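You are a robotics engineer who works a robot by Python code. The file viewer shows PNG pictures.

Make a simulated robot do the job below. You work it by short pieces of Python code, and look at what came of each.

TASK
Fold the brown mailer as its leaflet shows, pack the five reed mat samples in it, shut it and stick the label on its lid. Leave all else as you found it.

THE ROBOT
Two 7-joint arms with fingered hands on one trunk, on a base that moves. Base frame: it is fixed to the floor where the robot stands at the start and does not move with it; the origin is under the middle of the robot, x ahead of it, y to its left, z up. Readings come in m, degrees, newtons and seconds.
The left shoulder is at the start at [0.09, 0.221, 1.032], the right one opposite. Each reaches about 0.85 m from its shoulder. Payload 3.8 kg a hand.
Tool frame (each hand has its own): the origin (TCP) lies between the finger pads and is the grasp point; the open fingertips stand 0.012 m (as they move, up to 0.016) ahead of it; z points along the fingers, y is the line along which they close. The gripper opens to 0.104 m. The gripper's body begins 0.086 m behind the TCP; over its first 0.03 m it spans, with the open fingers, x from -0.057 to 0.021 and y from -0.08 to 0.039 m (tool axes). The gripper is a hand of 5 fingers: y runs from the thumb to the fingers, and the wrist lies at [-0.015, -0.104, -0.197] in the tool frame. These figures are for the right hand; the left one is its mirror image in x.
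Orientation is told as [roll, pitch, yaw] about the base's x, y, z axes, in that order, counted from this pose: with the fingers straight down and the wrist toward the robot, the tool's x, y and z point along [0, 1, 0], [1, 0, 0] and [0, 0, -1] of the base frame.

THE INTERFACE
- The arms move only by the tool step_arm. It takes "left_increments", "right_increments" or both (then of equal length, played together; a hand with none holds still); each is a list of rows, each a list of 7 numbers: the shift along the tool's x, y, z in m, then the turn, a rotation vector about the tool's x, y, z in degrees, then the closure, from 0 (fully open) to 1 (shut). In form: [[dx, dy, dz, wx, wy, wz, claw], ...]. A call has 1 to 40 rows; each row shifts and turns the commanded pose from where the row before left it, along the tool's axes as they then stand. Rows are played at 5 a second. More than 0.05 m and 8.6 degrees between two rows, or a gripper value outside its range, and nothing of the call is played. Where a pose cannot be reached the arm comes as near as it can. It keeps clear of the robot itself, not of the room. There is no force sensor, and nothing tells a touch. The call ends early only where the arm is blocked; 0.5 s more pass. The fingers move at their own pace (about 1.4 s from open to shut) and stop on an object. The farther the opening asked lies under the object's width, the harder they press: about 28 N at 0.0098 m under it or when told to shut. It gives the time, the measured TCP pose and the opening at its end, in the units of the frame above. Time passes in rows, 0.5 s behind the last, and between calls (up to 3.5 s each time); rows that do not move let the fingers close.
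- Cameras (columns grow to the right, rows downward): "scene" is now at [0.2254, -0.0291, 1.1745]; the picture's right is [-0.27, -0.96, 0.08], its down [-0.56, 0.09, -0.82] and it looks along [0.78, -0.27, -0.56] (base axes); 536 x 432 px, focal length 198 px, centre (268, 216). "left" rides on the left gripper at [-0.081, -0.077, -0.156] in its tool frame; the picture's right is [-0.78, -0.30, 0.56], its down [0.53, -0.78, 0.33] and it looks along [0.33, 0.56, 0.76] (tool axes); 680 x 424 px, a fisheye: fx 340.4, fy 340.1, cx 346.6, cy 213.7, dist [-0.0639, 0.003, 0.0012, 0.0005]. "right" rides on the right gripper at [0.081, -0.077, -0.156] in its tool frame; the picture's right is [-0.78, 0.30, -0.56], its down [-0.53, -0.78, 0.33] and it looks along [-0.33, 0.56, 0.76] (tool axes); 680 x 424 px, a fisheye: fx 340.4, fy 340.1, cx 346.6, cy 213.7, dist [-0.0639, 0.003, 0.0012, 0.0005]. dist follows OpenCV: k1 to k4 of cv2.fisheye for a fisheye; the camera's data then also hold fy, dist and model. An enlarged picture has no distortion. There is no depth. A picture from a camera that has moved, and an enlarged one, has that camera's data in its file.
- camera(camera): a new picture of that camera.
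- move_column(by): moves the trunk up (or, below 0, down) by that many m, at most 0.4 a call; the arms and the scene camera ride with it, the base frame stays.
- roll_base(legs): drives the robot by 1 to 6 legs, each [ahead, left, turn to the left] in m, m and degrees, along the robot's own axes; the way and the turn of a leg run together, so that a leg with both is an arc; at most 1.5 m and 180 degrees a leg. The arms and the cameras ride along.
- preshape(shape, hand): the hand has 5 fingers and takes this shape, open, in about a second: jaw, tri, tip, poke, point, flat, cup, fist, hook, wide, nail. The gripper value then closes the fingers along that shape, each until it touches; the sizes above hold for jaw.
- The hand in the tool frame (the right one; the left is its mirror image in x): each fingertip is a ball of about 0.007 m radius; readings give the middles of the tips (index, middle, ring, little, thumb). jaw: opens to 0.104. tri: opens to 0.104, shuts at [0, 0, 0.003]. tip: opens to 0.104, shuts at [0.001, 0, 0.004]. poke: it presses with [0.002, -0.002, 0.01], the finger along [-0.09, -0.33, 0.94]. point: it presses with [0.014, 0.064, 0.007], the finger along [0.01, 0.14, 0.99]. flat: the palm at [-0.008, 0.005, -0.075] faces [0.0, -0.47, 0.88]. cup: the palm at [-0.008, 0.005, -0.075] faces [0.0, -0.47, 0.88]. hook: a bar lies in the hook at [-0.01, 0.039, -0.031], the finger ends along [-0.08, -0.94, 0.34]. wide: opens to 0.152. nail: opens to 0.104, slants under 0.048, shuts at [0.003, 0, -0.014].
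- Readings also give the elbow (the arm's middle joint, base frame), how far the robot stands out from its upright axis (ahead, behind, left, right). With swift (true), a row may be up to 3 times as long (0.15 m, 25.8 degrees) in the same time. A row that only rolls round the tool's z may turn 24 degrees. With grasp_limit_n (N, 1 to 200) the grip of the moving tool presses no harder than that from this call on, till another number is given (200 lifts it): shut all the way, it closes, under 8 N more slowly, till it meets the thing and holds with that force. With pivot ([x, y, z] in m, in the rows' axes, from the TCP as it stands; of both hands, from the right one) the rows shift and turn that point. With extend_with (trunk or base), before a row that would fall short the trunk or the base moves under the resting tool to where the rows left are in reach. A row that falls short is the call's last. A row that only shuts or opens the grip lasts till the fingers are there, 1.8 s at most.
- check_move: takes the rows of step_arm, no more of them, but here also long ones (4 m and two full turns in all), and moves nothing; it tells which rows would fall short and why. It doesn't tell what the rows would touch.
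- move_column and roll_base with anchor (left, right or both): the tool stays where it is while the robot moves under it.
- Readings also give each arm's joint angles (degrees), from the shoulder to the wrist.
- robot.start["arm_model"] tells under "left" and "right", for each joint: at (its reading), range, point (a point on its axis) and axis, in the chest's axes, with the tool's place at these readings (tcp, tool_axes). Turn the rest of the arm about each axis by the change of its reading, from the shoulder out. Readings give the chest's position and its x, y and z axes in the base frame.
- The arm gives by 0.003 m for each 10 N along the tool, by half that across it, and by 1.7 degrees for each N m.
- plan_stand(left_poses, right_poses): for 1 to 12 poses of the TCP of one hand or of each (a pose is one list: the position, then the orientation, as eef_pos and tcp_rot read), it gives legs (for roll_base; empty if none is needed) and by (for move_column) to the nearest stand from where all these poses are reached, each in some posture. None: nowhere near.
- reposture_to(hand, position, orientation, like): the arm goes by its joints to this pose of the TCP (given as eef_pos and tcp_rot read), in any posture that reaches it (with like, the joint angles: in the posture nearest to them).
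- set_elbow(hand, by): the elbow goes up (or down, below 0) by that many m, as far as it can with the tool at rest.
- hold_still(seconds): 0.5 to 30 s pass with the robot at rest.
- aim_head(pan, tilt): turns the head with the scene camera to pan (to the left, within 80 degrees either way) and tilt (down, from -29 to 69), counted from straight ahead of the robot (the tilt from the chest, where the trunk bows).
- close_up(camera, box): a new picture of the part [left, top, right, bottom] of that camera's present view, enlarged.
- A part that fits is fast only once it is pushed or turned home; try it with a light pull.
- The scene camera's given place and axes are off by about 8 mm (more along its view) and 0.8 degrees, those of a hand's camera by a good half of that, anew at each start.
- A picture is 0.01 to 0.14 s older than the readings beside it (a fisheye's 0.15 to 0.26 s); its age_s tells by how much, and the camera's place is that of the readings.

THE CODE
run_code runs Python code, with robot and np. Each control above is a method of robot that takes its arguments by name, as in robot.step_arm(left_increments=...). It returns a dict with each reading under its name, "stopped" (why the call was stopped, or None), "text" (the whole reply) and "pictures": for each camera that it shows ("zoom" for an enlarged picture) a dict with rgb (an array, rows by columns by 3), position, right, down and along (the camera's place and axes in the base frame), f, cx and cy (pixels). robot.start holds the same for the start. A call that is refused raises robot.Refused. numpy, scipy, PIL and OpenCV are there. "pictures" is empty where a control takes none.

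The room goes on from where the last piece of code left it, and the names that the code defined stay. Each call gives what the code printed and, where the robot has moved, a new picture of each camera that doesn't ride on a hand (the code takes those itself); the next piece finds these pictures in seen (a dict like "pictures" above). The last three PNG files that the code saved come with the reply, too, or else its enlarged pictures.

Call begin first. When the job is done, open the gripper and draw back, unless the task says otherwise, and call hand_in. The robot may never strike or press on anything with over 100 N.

Request:
begin()

```text
The code runs in /workdir/runs/start0.
time_s: 0.0
left_eef_pos: [0.4752, 0.1286, 0.9947]
left_tcp_rot: [0.0, 0.1, 0.0]
left_grip_width: 0.1036
left_shape: jaw
left_fingertips: [[-0.0062, 0.0582, 0.0033], [0.0107, 0.0584, 0.0033], [0.0281, 0.06, 0.0003], [0.0435, 0.0566, -0.0191], [-0.0002, -0.0594, 0.0028]]
left_joint angles: [91.5, 41.8, -43.1, 126.7, 62.8, -115.2, 63.0]
left_elbow: [0.3216, 0.4021, 0.997]
right_eef_pos: [0.4883, -0.293, 1.0211]
right_tcp_rot: [0.0, 0.0, 0.0]
right_grip_width: 0.1035
right_shape: jaw
right_fingertips: [[0.0059, 0.0584, 0.0038], [-0.0104, 0.0592, 0.0044], [-0.0286, 0.0589, 0.0002], [-0.0429, 0.0569, -0.0192], [0.0008, -0.0591, 0.0017]]
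right_joint angles: [71.7, 54.7, -10.6, 120.9, 64.8, -115.1, 34.3]
right_elbow: [0.2502, -0.4552, 0.959]
trunk travel left (down, up): [-0.125, 0.331]
robot x, y, heading: [0.0004, 0.0003, 0.0]
stands out: [0.565, 0.383, 0.474, 0.536]
chest position: [0.0527, 0.0004, 1.0442]
chest axes: [[0.9593, 0.0, -0.2825], [0.0, 1.0, 0.0], [0.2825, 0.0, 0.9593]]
head pan, tilt: [-16.3, 18.4]
at 0 s; pictures: scene
```

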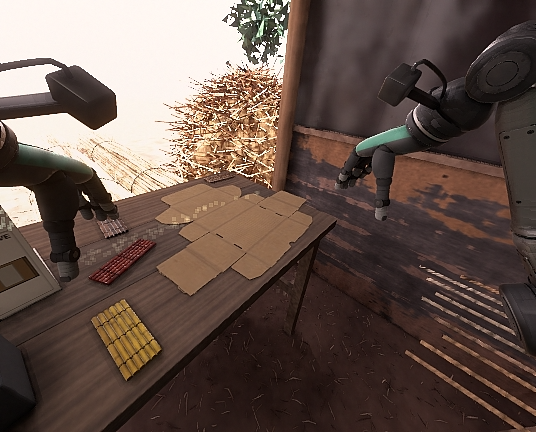

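```python
import os, json
from PIL import Image
print(os.getcwd(), os.listdir('.'))
print(robot.start.keys())
print(robot.start['text'])
print(robot.start['arm_model'])
def save(p,name,scale=1):
    im=Image.fromarray(np.asarray(p['rgb']).astype(np.uint8))
    if scale!=1: im=im.resize((int(im.width*scale),int(im.height*scale)),Image.LANCZOS)
    im.save(name)
r=robot.camera(camera='left'); save(r['pictures']['left'],'l.png')
print({k:v for k,v in r['pictures']['left'].items() if k!='rgb'})
r=robot.camera(camera='right'); save(r['pictures']['right'],'r.png')
r=robot.close_up(camera='scene',box=[130,150,340,320]); save(r['pictures']['zoom'],'z.png')
print({k:v for k,v in r['pictures']['zoom'].items() if k!='rgb'}, r['pictures']['zoom']['rgb'].shape)
```

```text
/workdir/runs/start0 ['now.json', '.link', '.new', '.mark', '.shown', 'printed.txt', 'pics']
dict_keys(['stopped', 'text', 'time_s', 'left_eef_pos', 'left_tcp_rot', 'left_grip_width', 'left_shape', 'left_fingertips', 'left_joint angles', 'left_elbow', 'right_eef_pos', 'right_tcp_rot', 'right_grip_width', 'right_shape', 'right_fingertips', 'right_joint angles', 'right_elbow', 'trunk travel left (down, up)', 'robot x, y, heading', 'stands out', 'chest position', 'chest axes', 'head pan, tilt', 'pictures', 'arm_model'])
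time_s: 0.0
left_eef_pos: [0.4752, 0.1286, 0.9947]
left_tcp_rot: [0.0, 0.1, 0.0]
left_grip_width: 0.1036
left_shape: jaw
left_fingertips: [[-0.0062, 0.0582, 0.0033], [0.0107, 0.0584, 0.0033], [0.0281, 0.06, 0.0003], [0.0435, 0.0566, -0.0191], [-0.0002, -0.0594, 0.0028]]
left_joint angles: [91.5, 41.8, -43.1, 126.7, 62.8, -115.2, 63.0]
left_elbow: [0.3216, 0.4021, 0.997]
right_eef_pos: [0.4883, -0.293, 1.0211]
right_tcp_rot: [0.0, 0.0, 0.0]
right_grip_width: 0.1035
right_shape: jaw
right_fingertips: [[0.0059, 0.0584, 0.0038], [-0.0104, 0.0592, 0.0044], [-0.0286, 0.0589, 0.0002], [-0.0429, 0.0569, -0.0192], [0.0008, -0.0591, 0.0017]]
right_joint angles: [71.7, 54.7, -10.6, 120.9, 64.8, -115.1, 34.3]
right_elbow: [0.2502, -0.4552, 0.959]
trunk travel left (down, up): [-0.125, 0.331]
robot x, y, heading: [0.0004, 0.0003, 0.0]
stands out: [0.565, 0.383, 0.474, 0.536]
chest position: [0.0527, 0.0004, 1.0442]
chest axes: [[0.9593, 0.0, -0.2825], [0.0, 1.0, 0.0], [0.2825, 0.0, 0.9593]]
head pan, tilt: [-16.3, 18.4]
{'left': {'at': [91.53, 41.79, -43.08, 126.73, 62.75, -115.17, 63.04], 'range': [[-66.0, 170.0], [-23.0, 147.0], [-147.0, 147.0], [2.0, 144.0], [-164.0, 164.0], [-115.0, 115.0], [-172.0, 172.0]], 'point': [[0.0396, 0.1521, 0.0002], [0.0396, 0.2211, 0.0002], [0.1049, 0.2795, 0.0019], [0.2701, 0.4007, 0.028], [0.2853, 0.3228, 0.1028], [0.2637, 0.1429, 0.2328], [0.3079, 0.1429, 0.2001]], 'axis': [[0.0, -1.0, 0.0], [-0.0271, 0.0, 0.9996], [-0.7453, -0.6664, -0.0202], [0.505, -0.5445, -0.6696], [0.0968, 0.8067, -0.583], [-0.5313, -0.4534, -0.7157], [-0.8029, 0.0, 0.5961]], 'slides': [False, False, False, False, False, False, False], 'tcp': [0.4197, 0.1279, 0.0731], 'tool_axes': [[-0.0001, 1.0, 0.0], [0.9593, 0.0001, 0.2825], [0.2825, 0.0, -0.9593]]}, 'right': {'at': [71.72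, 54.7, -10.64, 120.88, 64.8, -115.1, 34.32], 'range': [[-66.0, 170.0], [-23.0, 147.0], [-147.0, 147.0], [2.0, 144.0], [-164.0, 164.0], [-115.0, 115.0], [-172.0, 172.0]], 'point': [[0.0396, -0.152, 0.0002], [0.0396, -0.2211, 0.0002], [0.0877, -0.2926, -0.0157], [0.2132, -0.4563, -0.0265], [0.245, -0.4218, 0.072], [0.2685, -0.3079, 0.2623], [0.3127, -0.3079, 0.2295]], 'axis': [[0.0, -1.0, 0.0], [-0.3134, 0.0, -0.9496], [0.5487, -0.8162, -0.181], [-0.7039, -0.5679, 0.4267], [0.1055, 0.5105, 0.8534], [0.3359, -0.826, 0.4526], [0.8028, -0.0002, -0.5962]], 'slides': [False, False, False, False, False, False, False], 'tcp': [0.4244, -0.293, 0.1026], 'tool_axes': [[0.0002, 1.0, 0.0], [0.9593, -0.0003, 0.2824], [0.2824, 0.0, -0.9593]]}}
{'position': array([0.3984, 0.0468, 1.1511]), 'right': array([-0.2942, -0.776 , -0.5578]), 'down': array([-0.7774,  0.5338, -0.3327]), 'along': array([ 0.556 ,  0.3358, -0.7603]), 'f': 340.4, 'cx': 346.6, 'cy': 213.7, 'fy': 340.1, 'dist': array([-0.0639,  0.003 ,  0.0012,  0.0005]), 'model': 'fisheye', 'age_s': 0.217}
{'position': array([ 0.2254, -0.0291,  1.1745]), 'right': array([-0.27  , -0.9596,  0.0795]), 'down': array([-0.5592,  0.089 , -0.8243]), 'along': array([ 0.7839, -0.267 , -0.5606]), 'f': 503.6, 'cx': 351.9, 'cy': 167.7, 'age_s': 0.099} (432, 536, 3)
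at 0 s; pictures: l.png, r.png, z.png
```

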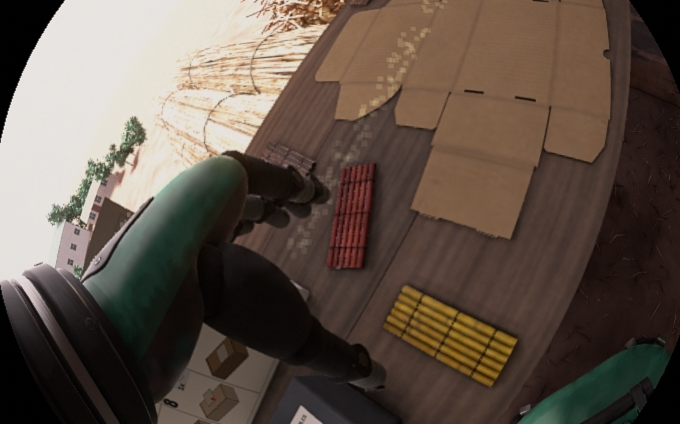

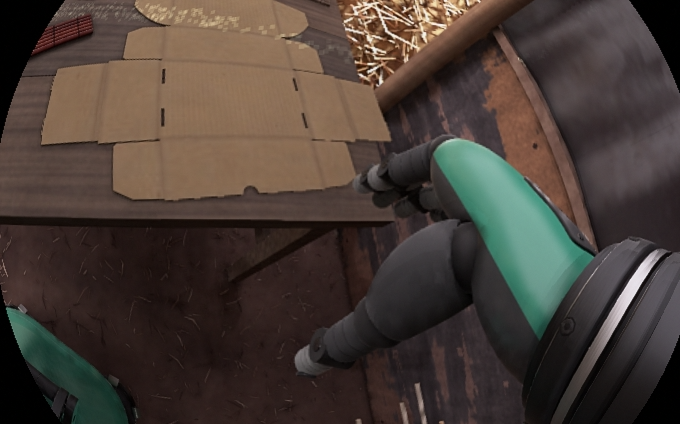

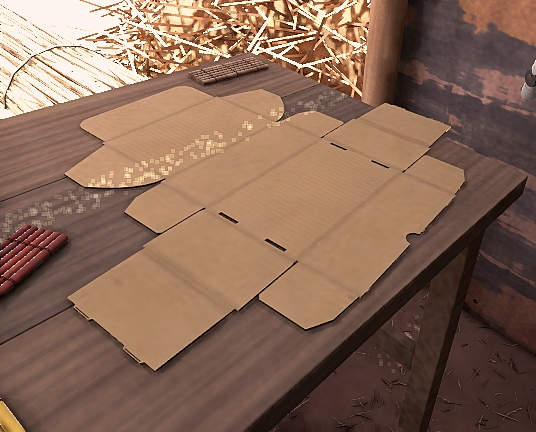

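```python
r=robot.aim_head(pan=35,tilt=25); print(r['text'])
r=robot.camera(camera='scene'); save(r['pictures']['scene'],'s1.png',2)
r=robot.aim_head(pan=65,tilt=25)
r=robot.camera(camera='scene'); save(r['pictures']['scene'],'s2.png',2)
```

```text
time_s: 1.6
left_eef_pos: [0.4752, 0.1286, 0.9947]
left_tcp_rot: [0.0, 0.1, 0.0]
left_grip_width: 0.1036
left_shape: jaw
left_fingertips: [[-0.0062, 0.0582, 0.0033], [0.0107, 0.0584, 0.0033], [0.0281, 0.06, 0.0003], [0.0435, 0.0566, -0.0191], [-0.0002, -0.0594, 0.0028]]
left_joint angles: [91.5, 41.8, -43.1, 126.7, 62.8, -115.2, 63.0]
left_elbow: [0.3216, 0.4021, 0.997]
right_eef_pos: [0.4883, -0.293, 1.0212]
right_tcp_rot: [0.0, 0.0, 0.0]
right_grip_width: 0.1035
right_shape: jaw
right_fingertips: [[0.0059, 0.0584, 0.0038], [-0.0104, 0.0592, 0.0044], [-0.0286, 0.0589, 0.0002], [-0.0429, 0.0569, -0.0192], [0.0008, -0.0591, 0.0017]]
right_joint angles: [71.7, 54.7, -10.6, 120.9, 64.8, -115.1, 34.3]
right_elbow: [0.2502, -0.4552, 0.959]
trunk travel left (down, up): [-0.125, 0.331]
robot x, y, heading: [0.0004, 0.0003, 0.0]
stands out: [0.565, 0.383, 0.474, 0.536]
chest position: [0.0527, 0.0004, 1.0442]
chest axes: [[0.9593, 0.0, -0.2825], [0.0, 1.0, 0.0], [0.2825, 0.0, 0.9593]]
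head pan, tilt: [35.1, 25.0]
at 3 s; pictures: scene, s1.png, s2.png
```

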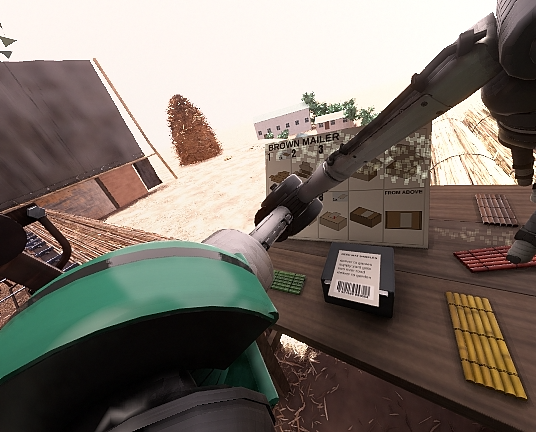

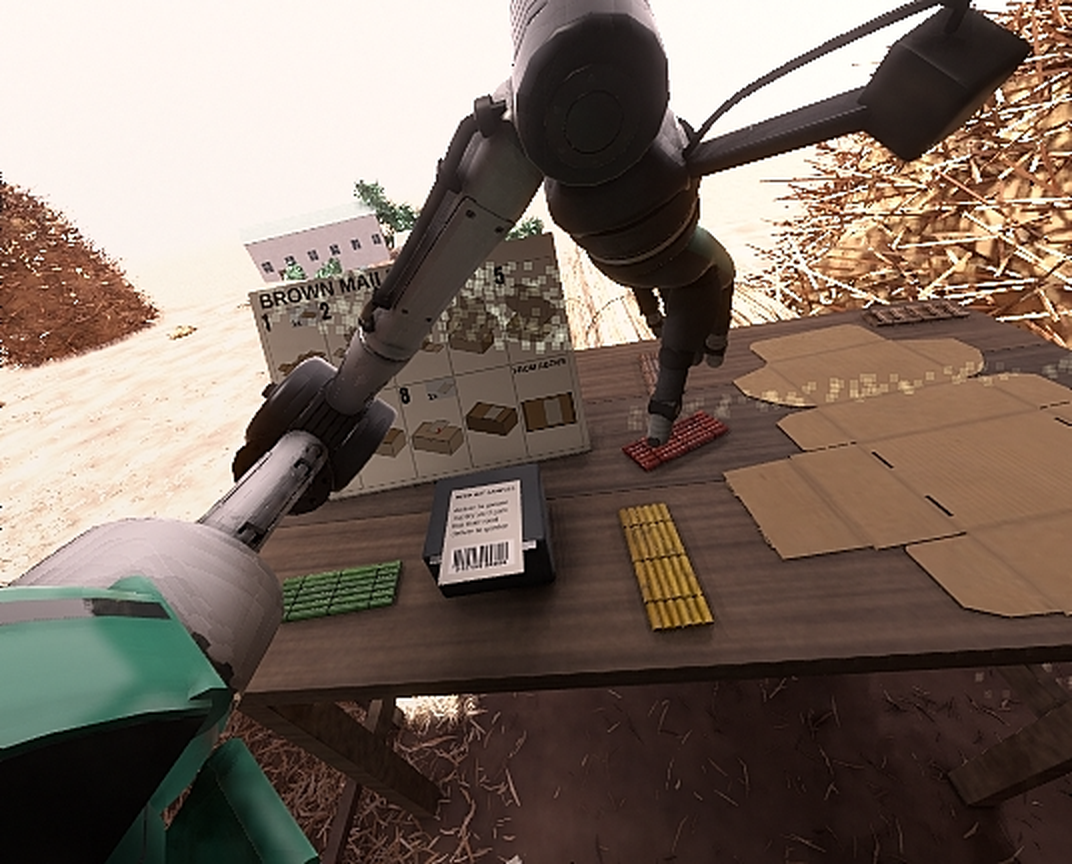

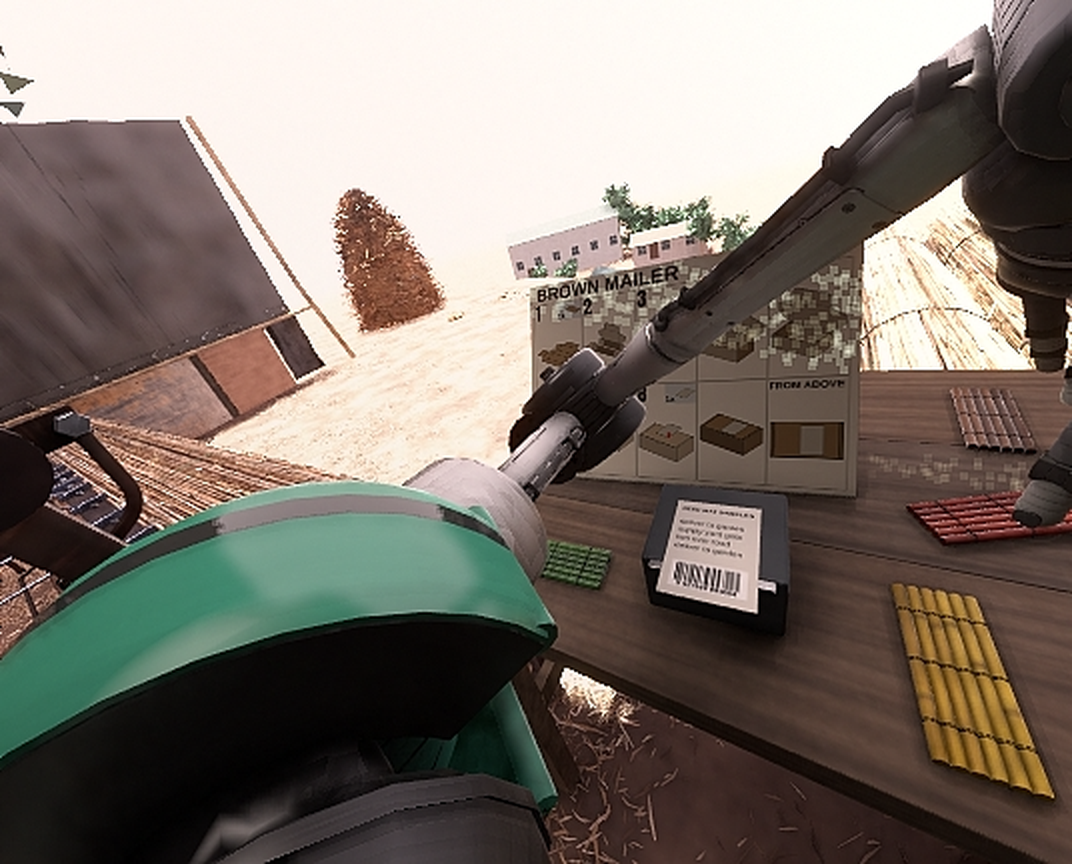

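```python
import time, cv2
lib = r'''
import numpy as np, cv2, time, datetime
from PIL import Image, ImageDraw
from scipy.spatial.transform import Rotation as Rot
R0=np.array([[0,1,0],[1,0,0],[0,0,-1.]]).T
def rpy2R(rpy): return Rot.from_euler('xyz',rpy,degrees=True).as_matrix()@R0
def R2rpy(R): return Rot.from_matrix(R@R0.T).as_euler('xyz',degrees=True)
def unit(v):
    v=np.asarray(v,float); return v/np.linalg.norm(v)
def ray(p,u,v):
    fy=p.get('fy',p['f'])
    x=(u-p['cx'])/p['f']; y=(v-p['cy'])/fy
    if p.get('model')=='fisheye':
        td=np.hypot(x,y); k=p['dist']; t=td
        for _ in range(20):
            t=t-(t*(1+k[0]*t**2+k[1]*t**4+k[2]*t**6+k[3]*t**8)-td)/(1+3*k[0]*t**2+5*k[1]*t**4+7*k[2]*t**6+9*k[3]*t**8)
        s=np.sin(t)/td if td>1e-9 else 1
        d=x*s*np.array(p['right'])+y*s*np.array(p['down'])+np.cos(t)*np.array(p['along'])
    else:
        d=x*np.array(p['right'])+y*np.array(p['down'])+np.array(p['along'])
    return np.array(p['position']),unit(d)
def proj(p,X):
    X=np.asarray(X,float); D=X-np.array(p['position'])
    x=D@np.array(p['right']); y=D@np.array(p['down']); z=D@np.array(p['along'])
    fy=p.get('fy',p['f'])
    if p.get('model')=='fisheye':
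        r=np.hypot(x,y)+1e-12; t=np.arctan2(r,z); k=p['dist']
        td=t*(1+k[0]*t**2+k[1]*t**4+k[2]*t**6+k[3]*t**8)
        return np.stack([p['cx']+p['f']*td*x/r,p['cy']+fy*td*y/r],-1)
    return np.stack([p['cx']+p['f']*x/z,p['cy']+fy*y/z],-1)
def onz(p,u,v,z):
    o,d=ray(p,u,v); return o+d*(z-o[2])/d[2]
def tri(obs):
    A=np.zeros((3,3));b=np.zeros(3);rs=[]
    for p,u,v in obs:
        o,d=ray(p,u,v); M=np.eye(3)-np.outer(d,d); A+=M;b+=M@o;rs.append((o,M))
    X=np.linalg.solve(A,b)
    return X,[round(float(np.linalg.norm(M@(X-o))),4) for o,M in rs]
def save(p,name,scale=1,gamma=1.0):
    a=np.asarray(p['rgb'] if isinstance(p,dict) else p).astype(np.float32)
    if gamma!=1: a=255*(a/255)**gamma
    im=Image.fromarray(a.astype(np.uint8))
    if scale!=1: im=im.resize((int(im.width*scale),int(im.height*scale)),Image.LANCZOS)
    im.save(name)
np.set_printoptions(precision=4,suppress=True,linewidth=160)
'''
open('lib.py','w').write(lib); exec(lib)
P0=robot.start['pictures']['scene']
PL=robot.camera(camera='left')['pictures']['left']
PR=robot.camera(camera='right')['pictures']['right']
PS=robot.camera(camera='scene')['pictures']['scene']
# corner of left side flap (front)
print(tri([(P0,191,295),(PL,510,238),(PR,41,144)]))
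print(tri([(P0,157,267),(PL,411,208),(PR,57,68)]))
print(tri([(P0,337,219),(PR,393,219)]))
z=robot.close_up(camera='scene',box=[260,125,440,255])['pictures']['zoom']; save(z,'z.png',2)
```

```text
(array([0.5082, 0.0349, 0.7948]), [0.0082, 0.0016, 0.0068])
(array([0.6068, 0.1176, 0.7942]), [0.0121, 0.0042, 0.0081])
(array([ 0.7654, -0.4936,  0.7487]), [0.0083, 0.0083])
at 3 s; pictures: z.png
```

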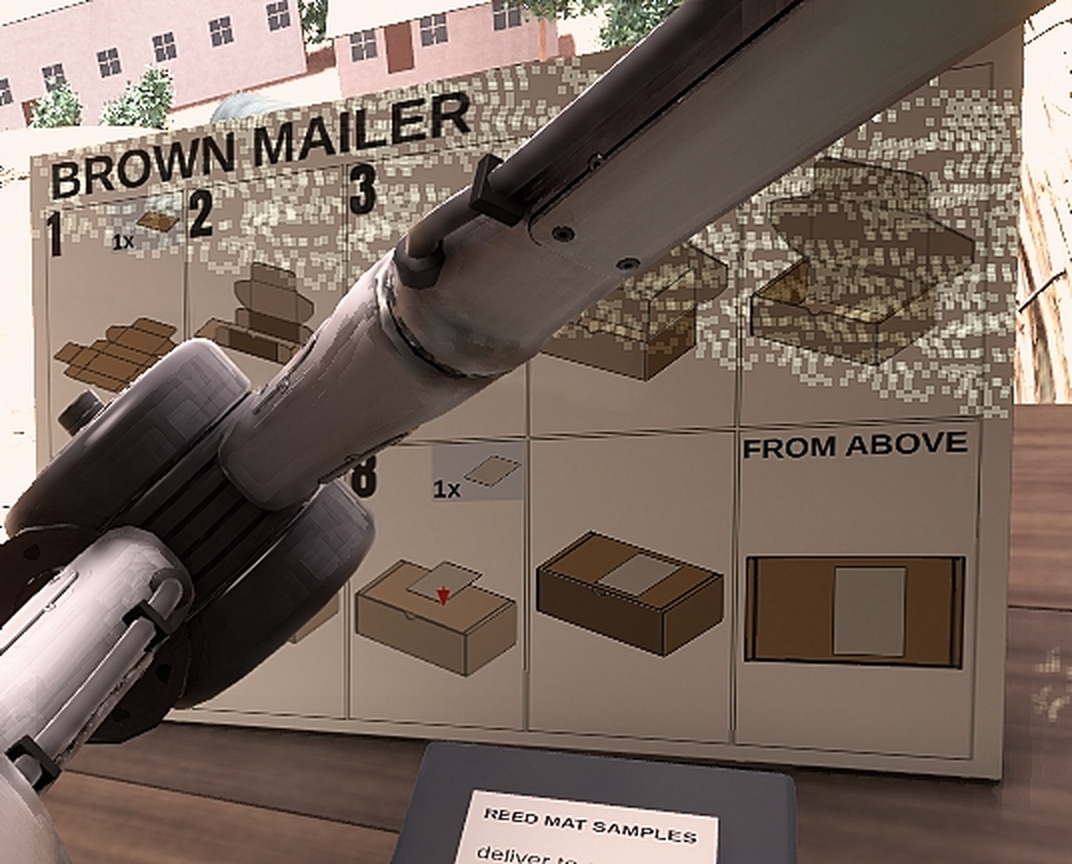

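```python
lib2=r'''
def topview(p,z,c,half,res=0.001,yaw=0,gamma=1.0):
    # image up = direction yaw (deg), centred on c
    a=np.radians(yaw); f=np.array([np.cos(a),np.sin(a),0]); l=np.array([-np.sin(a),np.cos(a),0])
    hw,hh=half
    us=np.arange(-hw,hw,res); vs=np.arange(-hh,hh,res)
    U,V=np.meshgrid(us,vs)
    X=np.array([c[0],c[1],z])-U[...,None]*l-V[...,None]*f
    uv=proj(p,X).astype(np.float32)
    behind=((X-np.array(p['position']))@np.array(p['along']))<0.02
    uv[behind]=-100
    im=cv2.remap(np.asarray(p['rgb']).astype(np.uint8),uv[...,0],uv[...,1],cv2.INTER_CUBIC)
    if gamma!=1: im=(255*(im/255.)**gamma).astype(np.uint8)
    return im
'''
open('lib.py','a').write(lib2); exec(lib2)
robot.aim_head(pan=20,tilt=30)
PS2=robot.camera(camera='scene')['pictures']['scene']
ims=[topview(p,0.79,(0.6,0.1),(0.9,0.6),0.002) for p in (PS2,PS,PL,PR)]
save(np.vstack([np.hstack(ims[:2]),np.hstack(ims[2:])]),'t.png')
print(onz(P0,110,432,0.79),onz(P0,337,219,0.79),onz(PR,0,218,0.79),onz(PR,393,219,0.79))
```

```text
[0.3238 0.1212 0.79  ] [ 0.7058 -0.4519  0.79  ] [0.4039 0.0317 0.79  ] [ 0.7379 -0.4624  0.79  ]
at 4 s; pictures: scene, t.png
```

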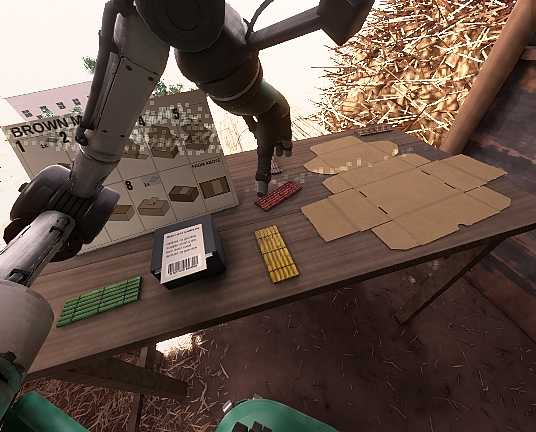

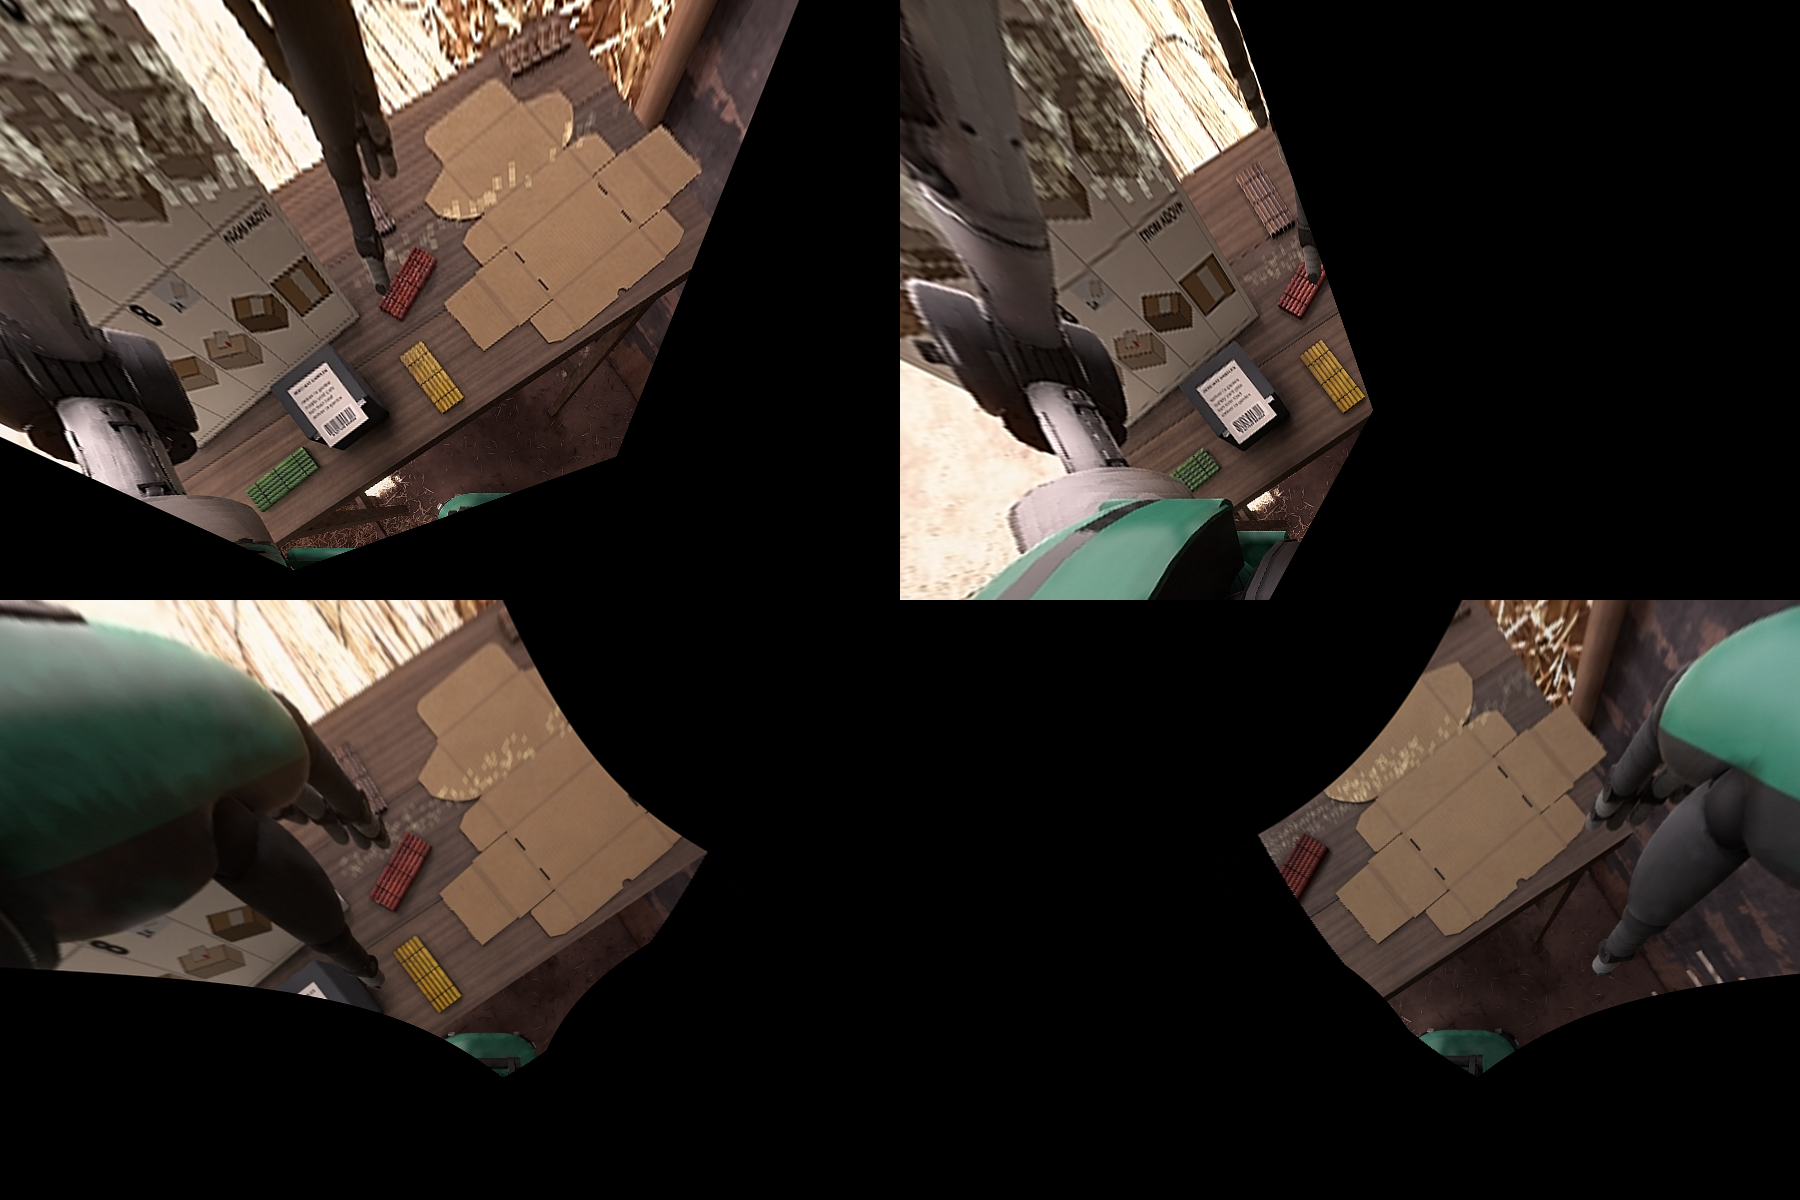

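```python
robot.aim_head(pan=-60,tilt=25)
A=robot.camera(camera='scene')['pictures']['scene']; save(A,'s1.png',2,0.7)
robot.aim_head(pan=-20,tilt=55)
B=robot.camera(camera='scene')['pictures']['scene']; save(B,'s2.png',2,0.7)
robot.aim_head(pan=40,tilt=60)
C=robot.camera(camera='scene')['pictures']['scene']; save(C,'s3.png',2,0.7)
```

```text
at 10 s; pictures: scene, s1.png, s2.png, s3.png
```

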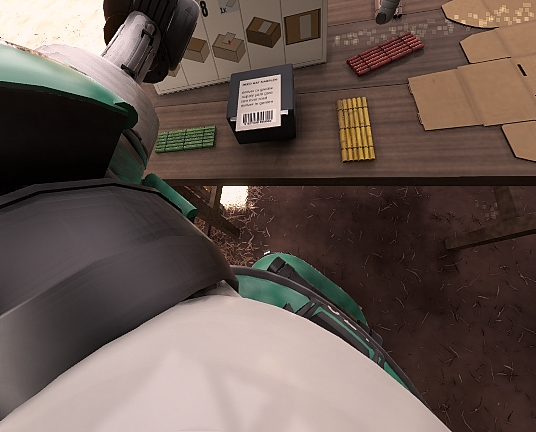

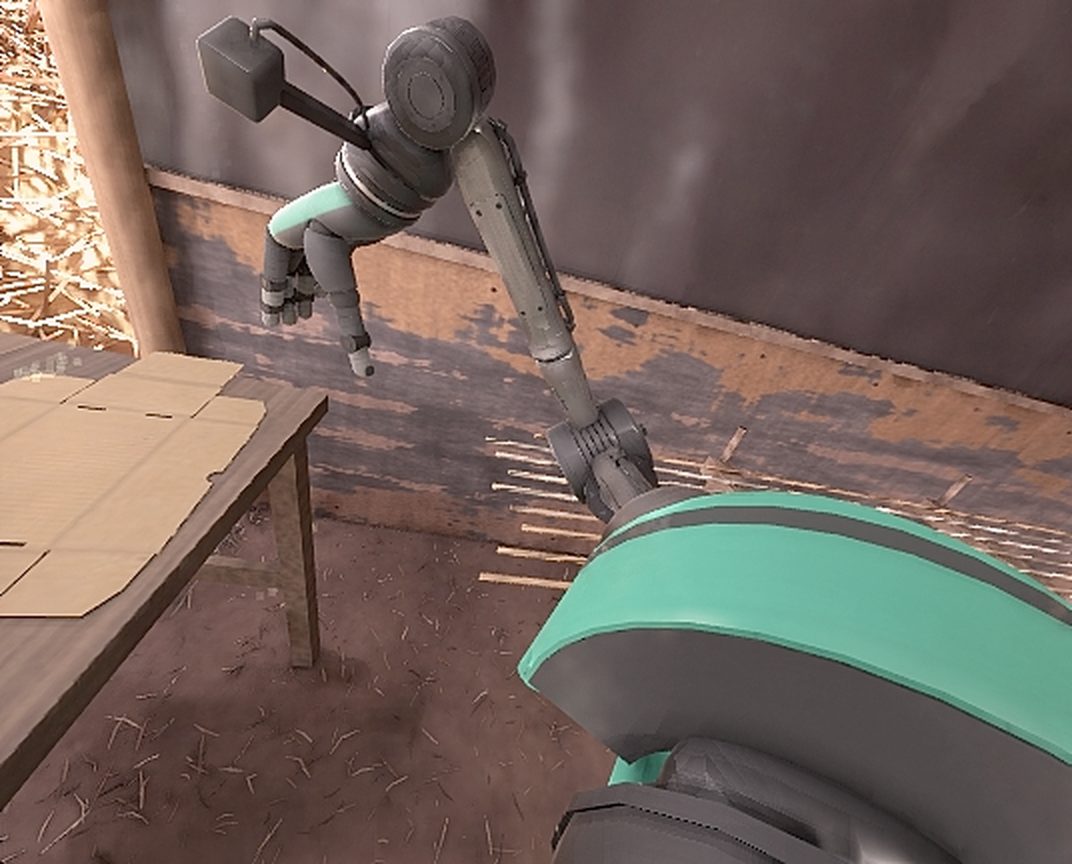

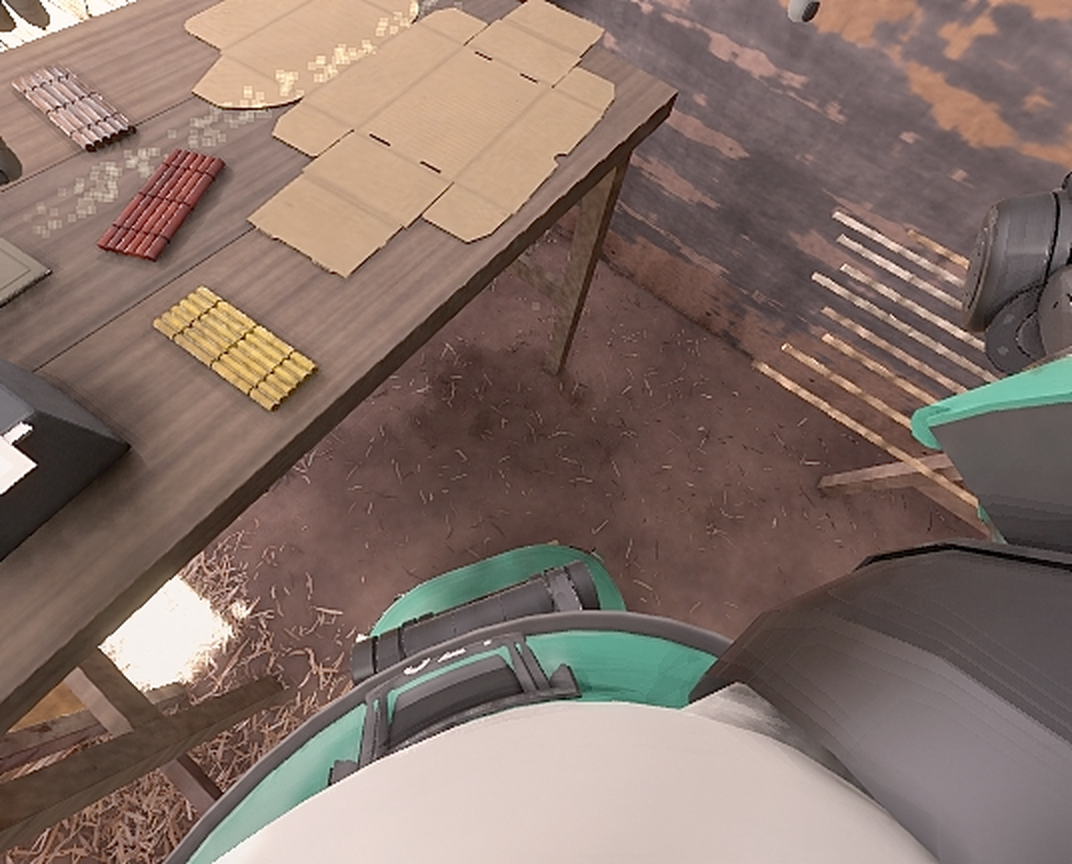

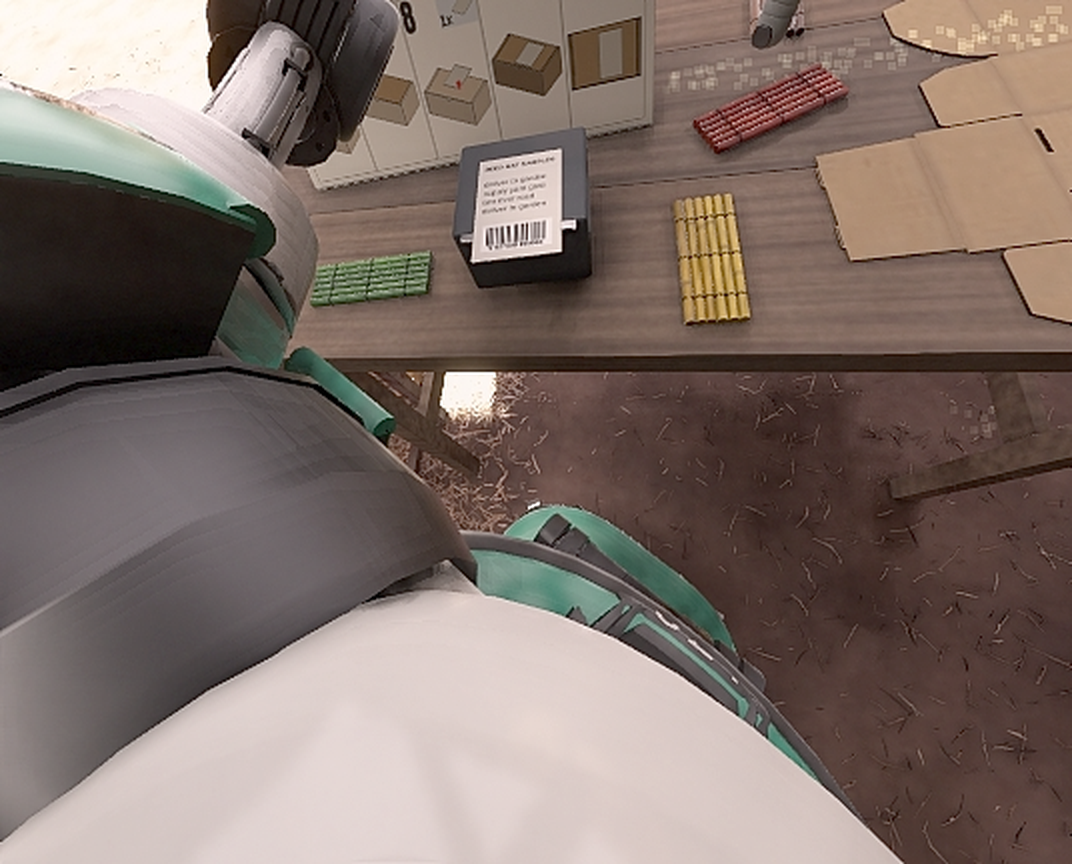

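```python
lib3=r'''
from scipy.spatial.transform import Slerp
S={}
GRIP={'left':0.0,'right':0.0}
def upd(r):
    for k,v in r.items():
        if k not in('pictures','text'): S[k]=v
    if r.get('stopped'): print('STOPPED:',r['stopped'])
    return r
def pose(h): return np.array(S[h+'_eef_pos'],float),rpy2R(S[h+'_tcp_rot'])
def cam(c):
    return robot.camera(camera=c)['pictures'][c]
def zoom(c,box):
    return robot.close_up(camera=c,box=[int(round(b)) for b in box])['pictures']['zoom']
def rows_from(p,R,poses):
    rows=[]
    for (q,Q,g) in poses:
        d=R.T@(q-p); w=Rot.from_matrix(R.T@Q).as_rotvec(degrees=True)
        rows.append([*map(float,d),*map(float,w),float(g)]); p,R=q,Q
    return rows
def nsteps(p,R,q,Q,step,rot):
    a=np.degrees(Rot.from_matrix(R.T@Q).magnitude())
    return max(1,int(np.ceil(max(np.linalg.norm(q-p)/step,a/rot)-1e-6)))
def interp(p,R,q,Q,n,g0,g1=None):
    w=Rot.from_matrix(R.T@Q).as_rotvec()
    if g1 is None: g1=g0
    return [(p+(q-p)*i/n,R@Rot.from_rotvec(w*i/n).as_matrix(),g0+(g1-g0)*i/n) for i in range(1,n+1)]
def Rzy(z,y):
    z=unit(z); y=np.asarray(y,float); y=unit(y-z*(y@z)); return np.stack([np.cross(y,z),y,z],1)
'''
open('lib.py','a').write(lib3); exec(lib3)
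upd(robot.hold_still(seconds=0.5))
ims=[topview(p,0.0,(0.4,-0.3),(1.3,1.2),0.004,gamma=0.7) for p in (A,B,C)]
save(np.hstack(ims),'t.png')
p,R=pose('left')
q=np.array([0.52,0.0,0.97]);Q=rpy2R([0,-45,-20])
n=nsteps(p,R,q,Q,0.04,7)
rows=rows_from(p,R,interp(p,R,q,Q,n,0))
print(robot.check_move(left_increments=rows)['text'])
```

```text
every row is in reach
left fingertips at the last pose, as now bent (base frame): [[0.559, -0.021, 1.009], [0.566, -0.006, 1.009], [0.57, 0.011, 1.013], [0.56, 0.03, 1.024], [0.482, 0.013, 0.927]]
at 10 s; pictures: scene, t.png
```

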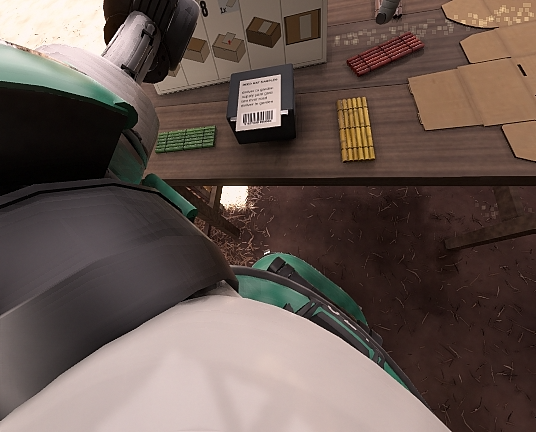

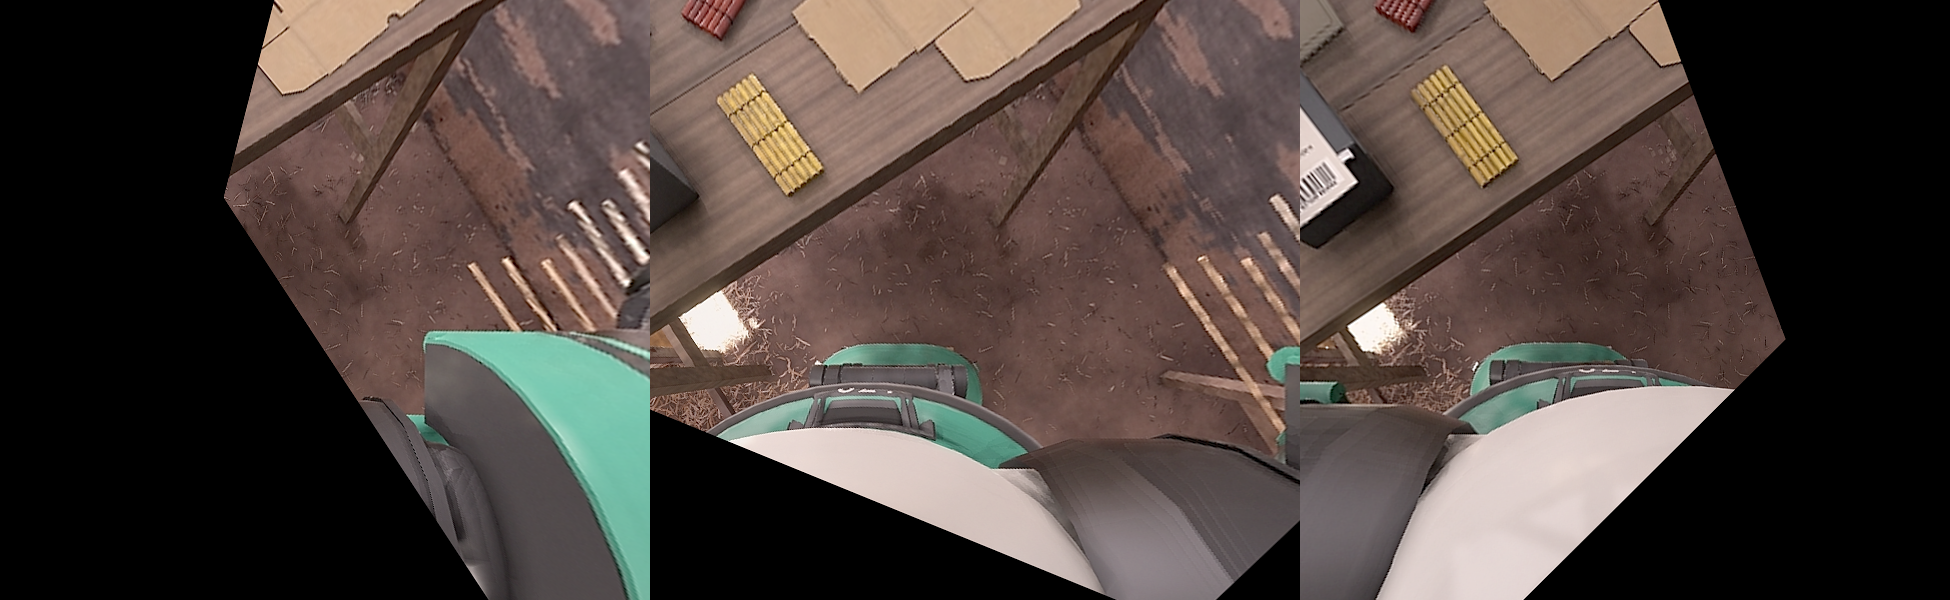

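```python
r=upd(robot.step_arm(left_increments=rows)); print(S['left_eef_pos'],S['left_tcp_rot'],S['left_elbow'],S['left_joint angles'])
upd(robot.aim_head(pan=58,tilt=15))
A2=cam('scene'); save(A2,'s1.png',2)
```

```text
[0.5187, 0.0008, 0.971] [0.3, -45.3, -20.3] [0.3017, 0.4087, 0.9482] [82.2, 44.1, -67.7, 140.2, 5.5, -74.8, 70.7]
at 14 s; pictures: scene, s1.png
```

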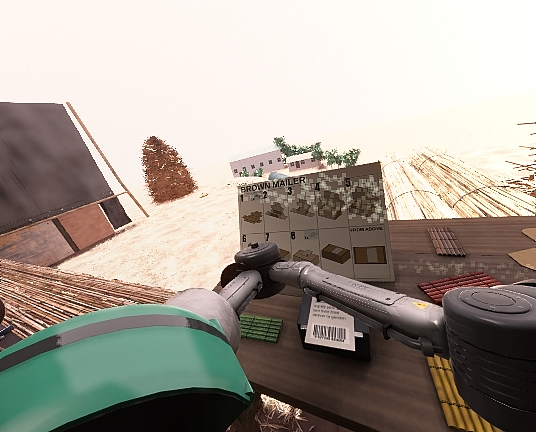

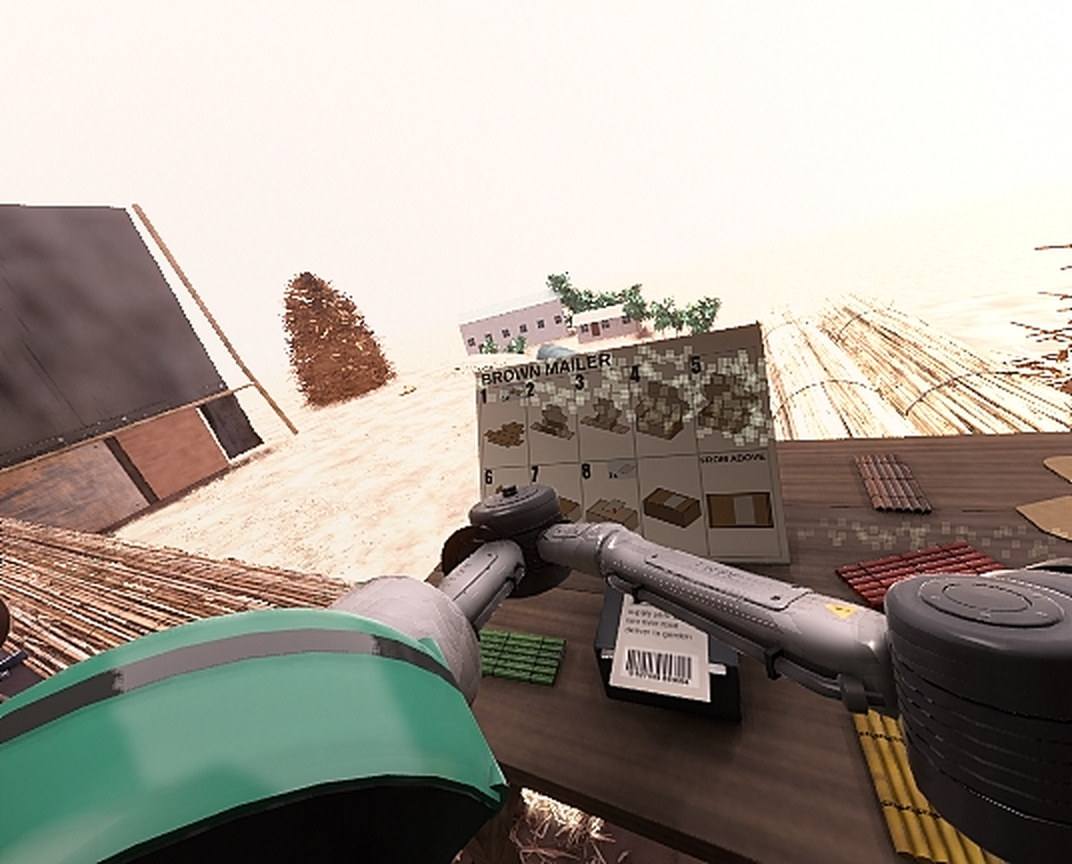

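```python
z=zoom('scene',[235,180,305,236]); save(z,'z1.png',2,0.8)
z=zoom('scene',[285,170,355,226]); save(z,'z2.png',2,0.8)
z=zoom('scene',[325,170,395,226]); save(z,'z3.png',2,0.8)
```

```text
at 14 s; pictures: z1.png, z2.png, z3.png
```

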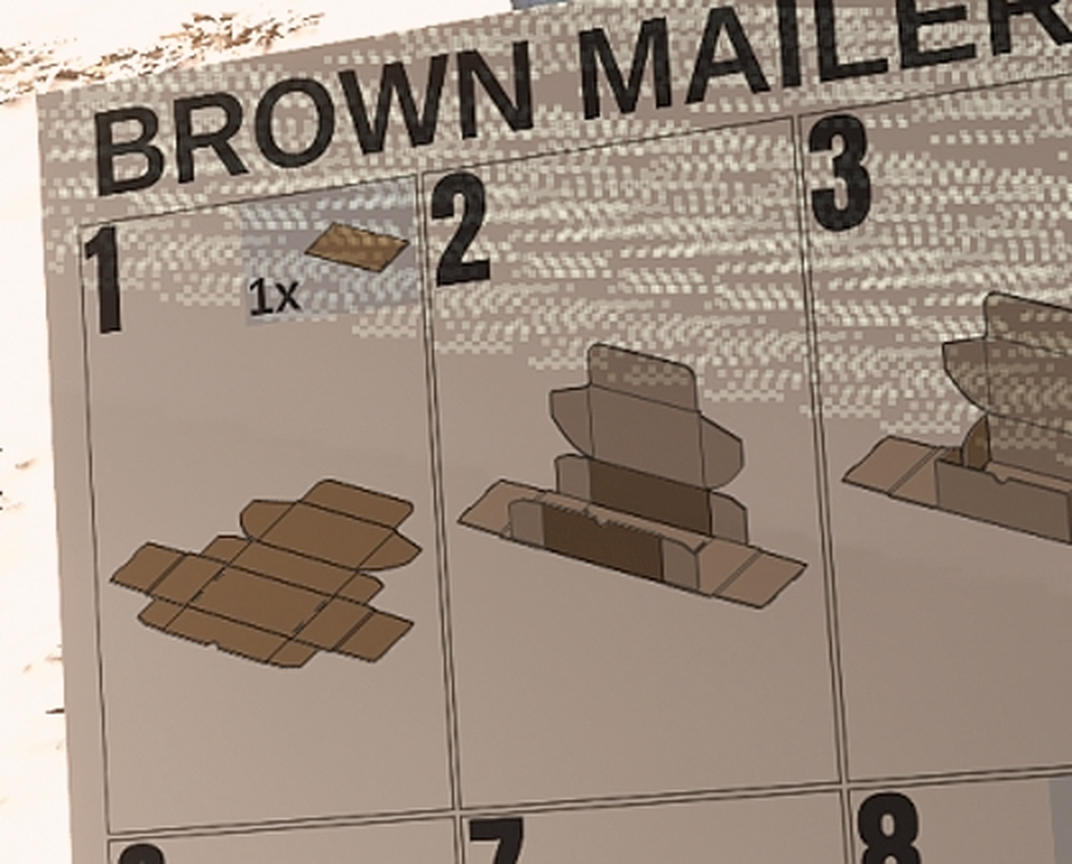

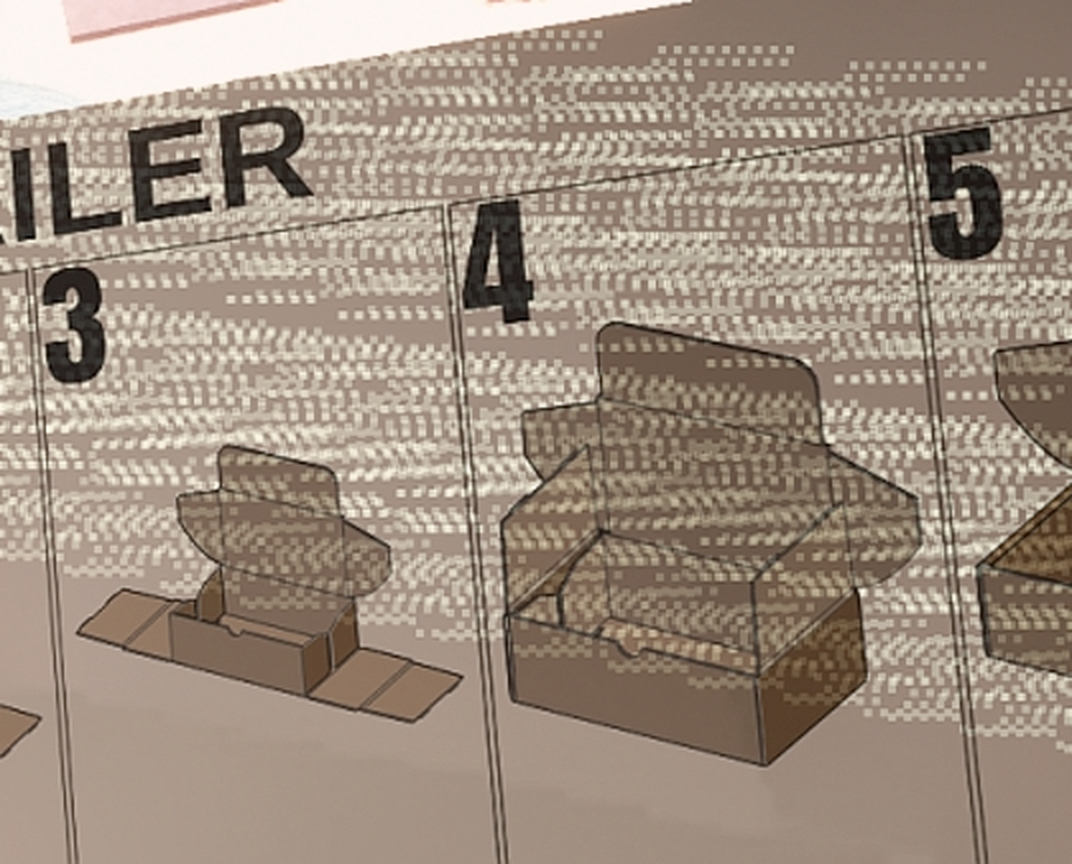

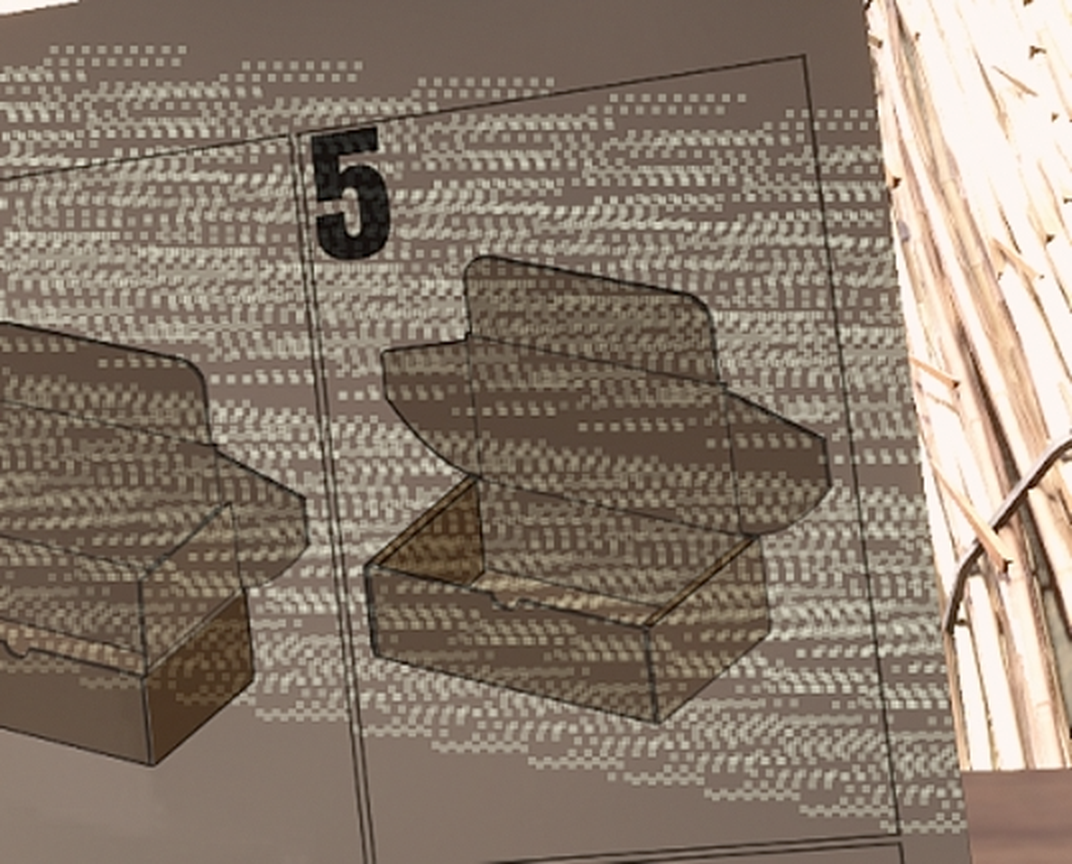

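```python
r=upd(robot.move_column(by=0.12)); print(r['text'])
r=upd(robot.roll_base(legs=[[0.0,-0.12,0]])); print(S['robot x, y, heading'])
A3=cam('scene'); save(A3,'s1.png',2)
```

```text
time_s: 15.6
left_eef_pos: [0.521, -0.0007, 1.0874]
left_tcp_rot: [0.0, -44.9, -20.2]
left_grip_width: 0.1036
left_shape: jaw
left_fingertips: [[-0.0062, 0.0582, 0.0033], [0.0107, 0.0584, 0.0033], [0.0281, 0.06, 0.0003], [0.0435, 0.0566, -0.0191], [-0.0002, -0.0594, 0.0028]]
left_joint angles: [43.1, 26.7, -42.5, 131.1, -0.3, -67.2, 42.5]
left_elbow: [0.2203, 0.3315, 0.9656]
right_eef_pos: [0.4888, -0.2926, 1.1391]
right_tcp_rot: [-0.3, 0.0, 0.0]
right_grip_width: 0.1035
right_shape: jaw
right_fingertips: [[0.0059, 0.0584, 0.0038], [-0.0104, 0.0592, 0.0044], [-0.0286, 0.0589, 0.0002], [-0.0429, 0.0569, -0.0192], [0.0008, -0.0591, 0.0017]]
right_joint angles: [63.9, 51.8, -16.8, 113.8, 58.7, -109.9, 30.5]
right_elbow: [0.2156, -0.4441, 1.0911]
trunk travel left (down, up): [-0.245, 0.211]
robot x, y, heading: [0.0004, 0.0003, 0.0]
stands out: [0.582, 0.383, 0.402, 0.525]
chest position: [0.0059, -0.0002, 1.1728]
chest axes: [[0.9929, 0.0, -0.119], [0.0, 1.0, 0.0001], [0.119, -0.0001, 0.9929]]
head pan, tilt: [58.0, 15.1]
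[-0.0024, -0.1153, -0.2]
at 17 s; pictures: scene, s1.png
```

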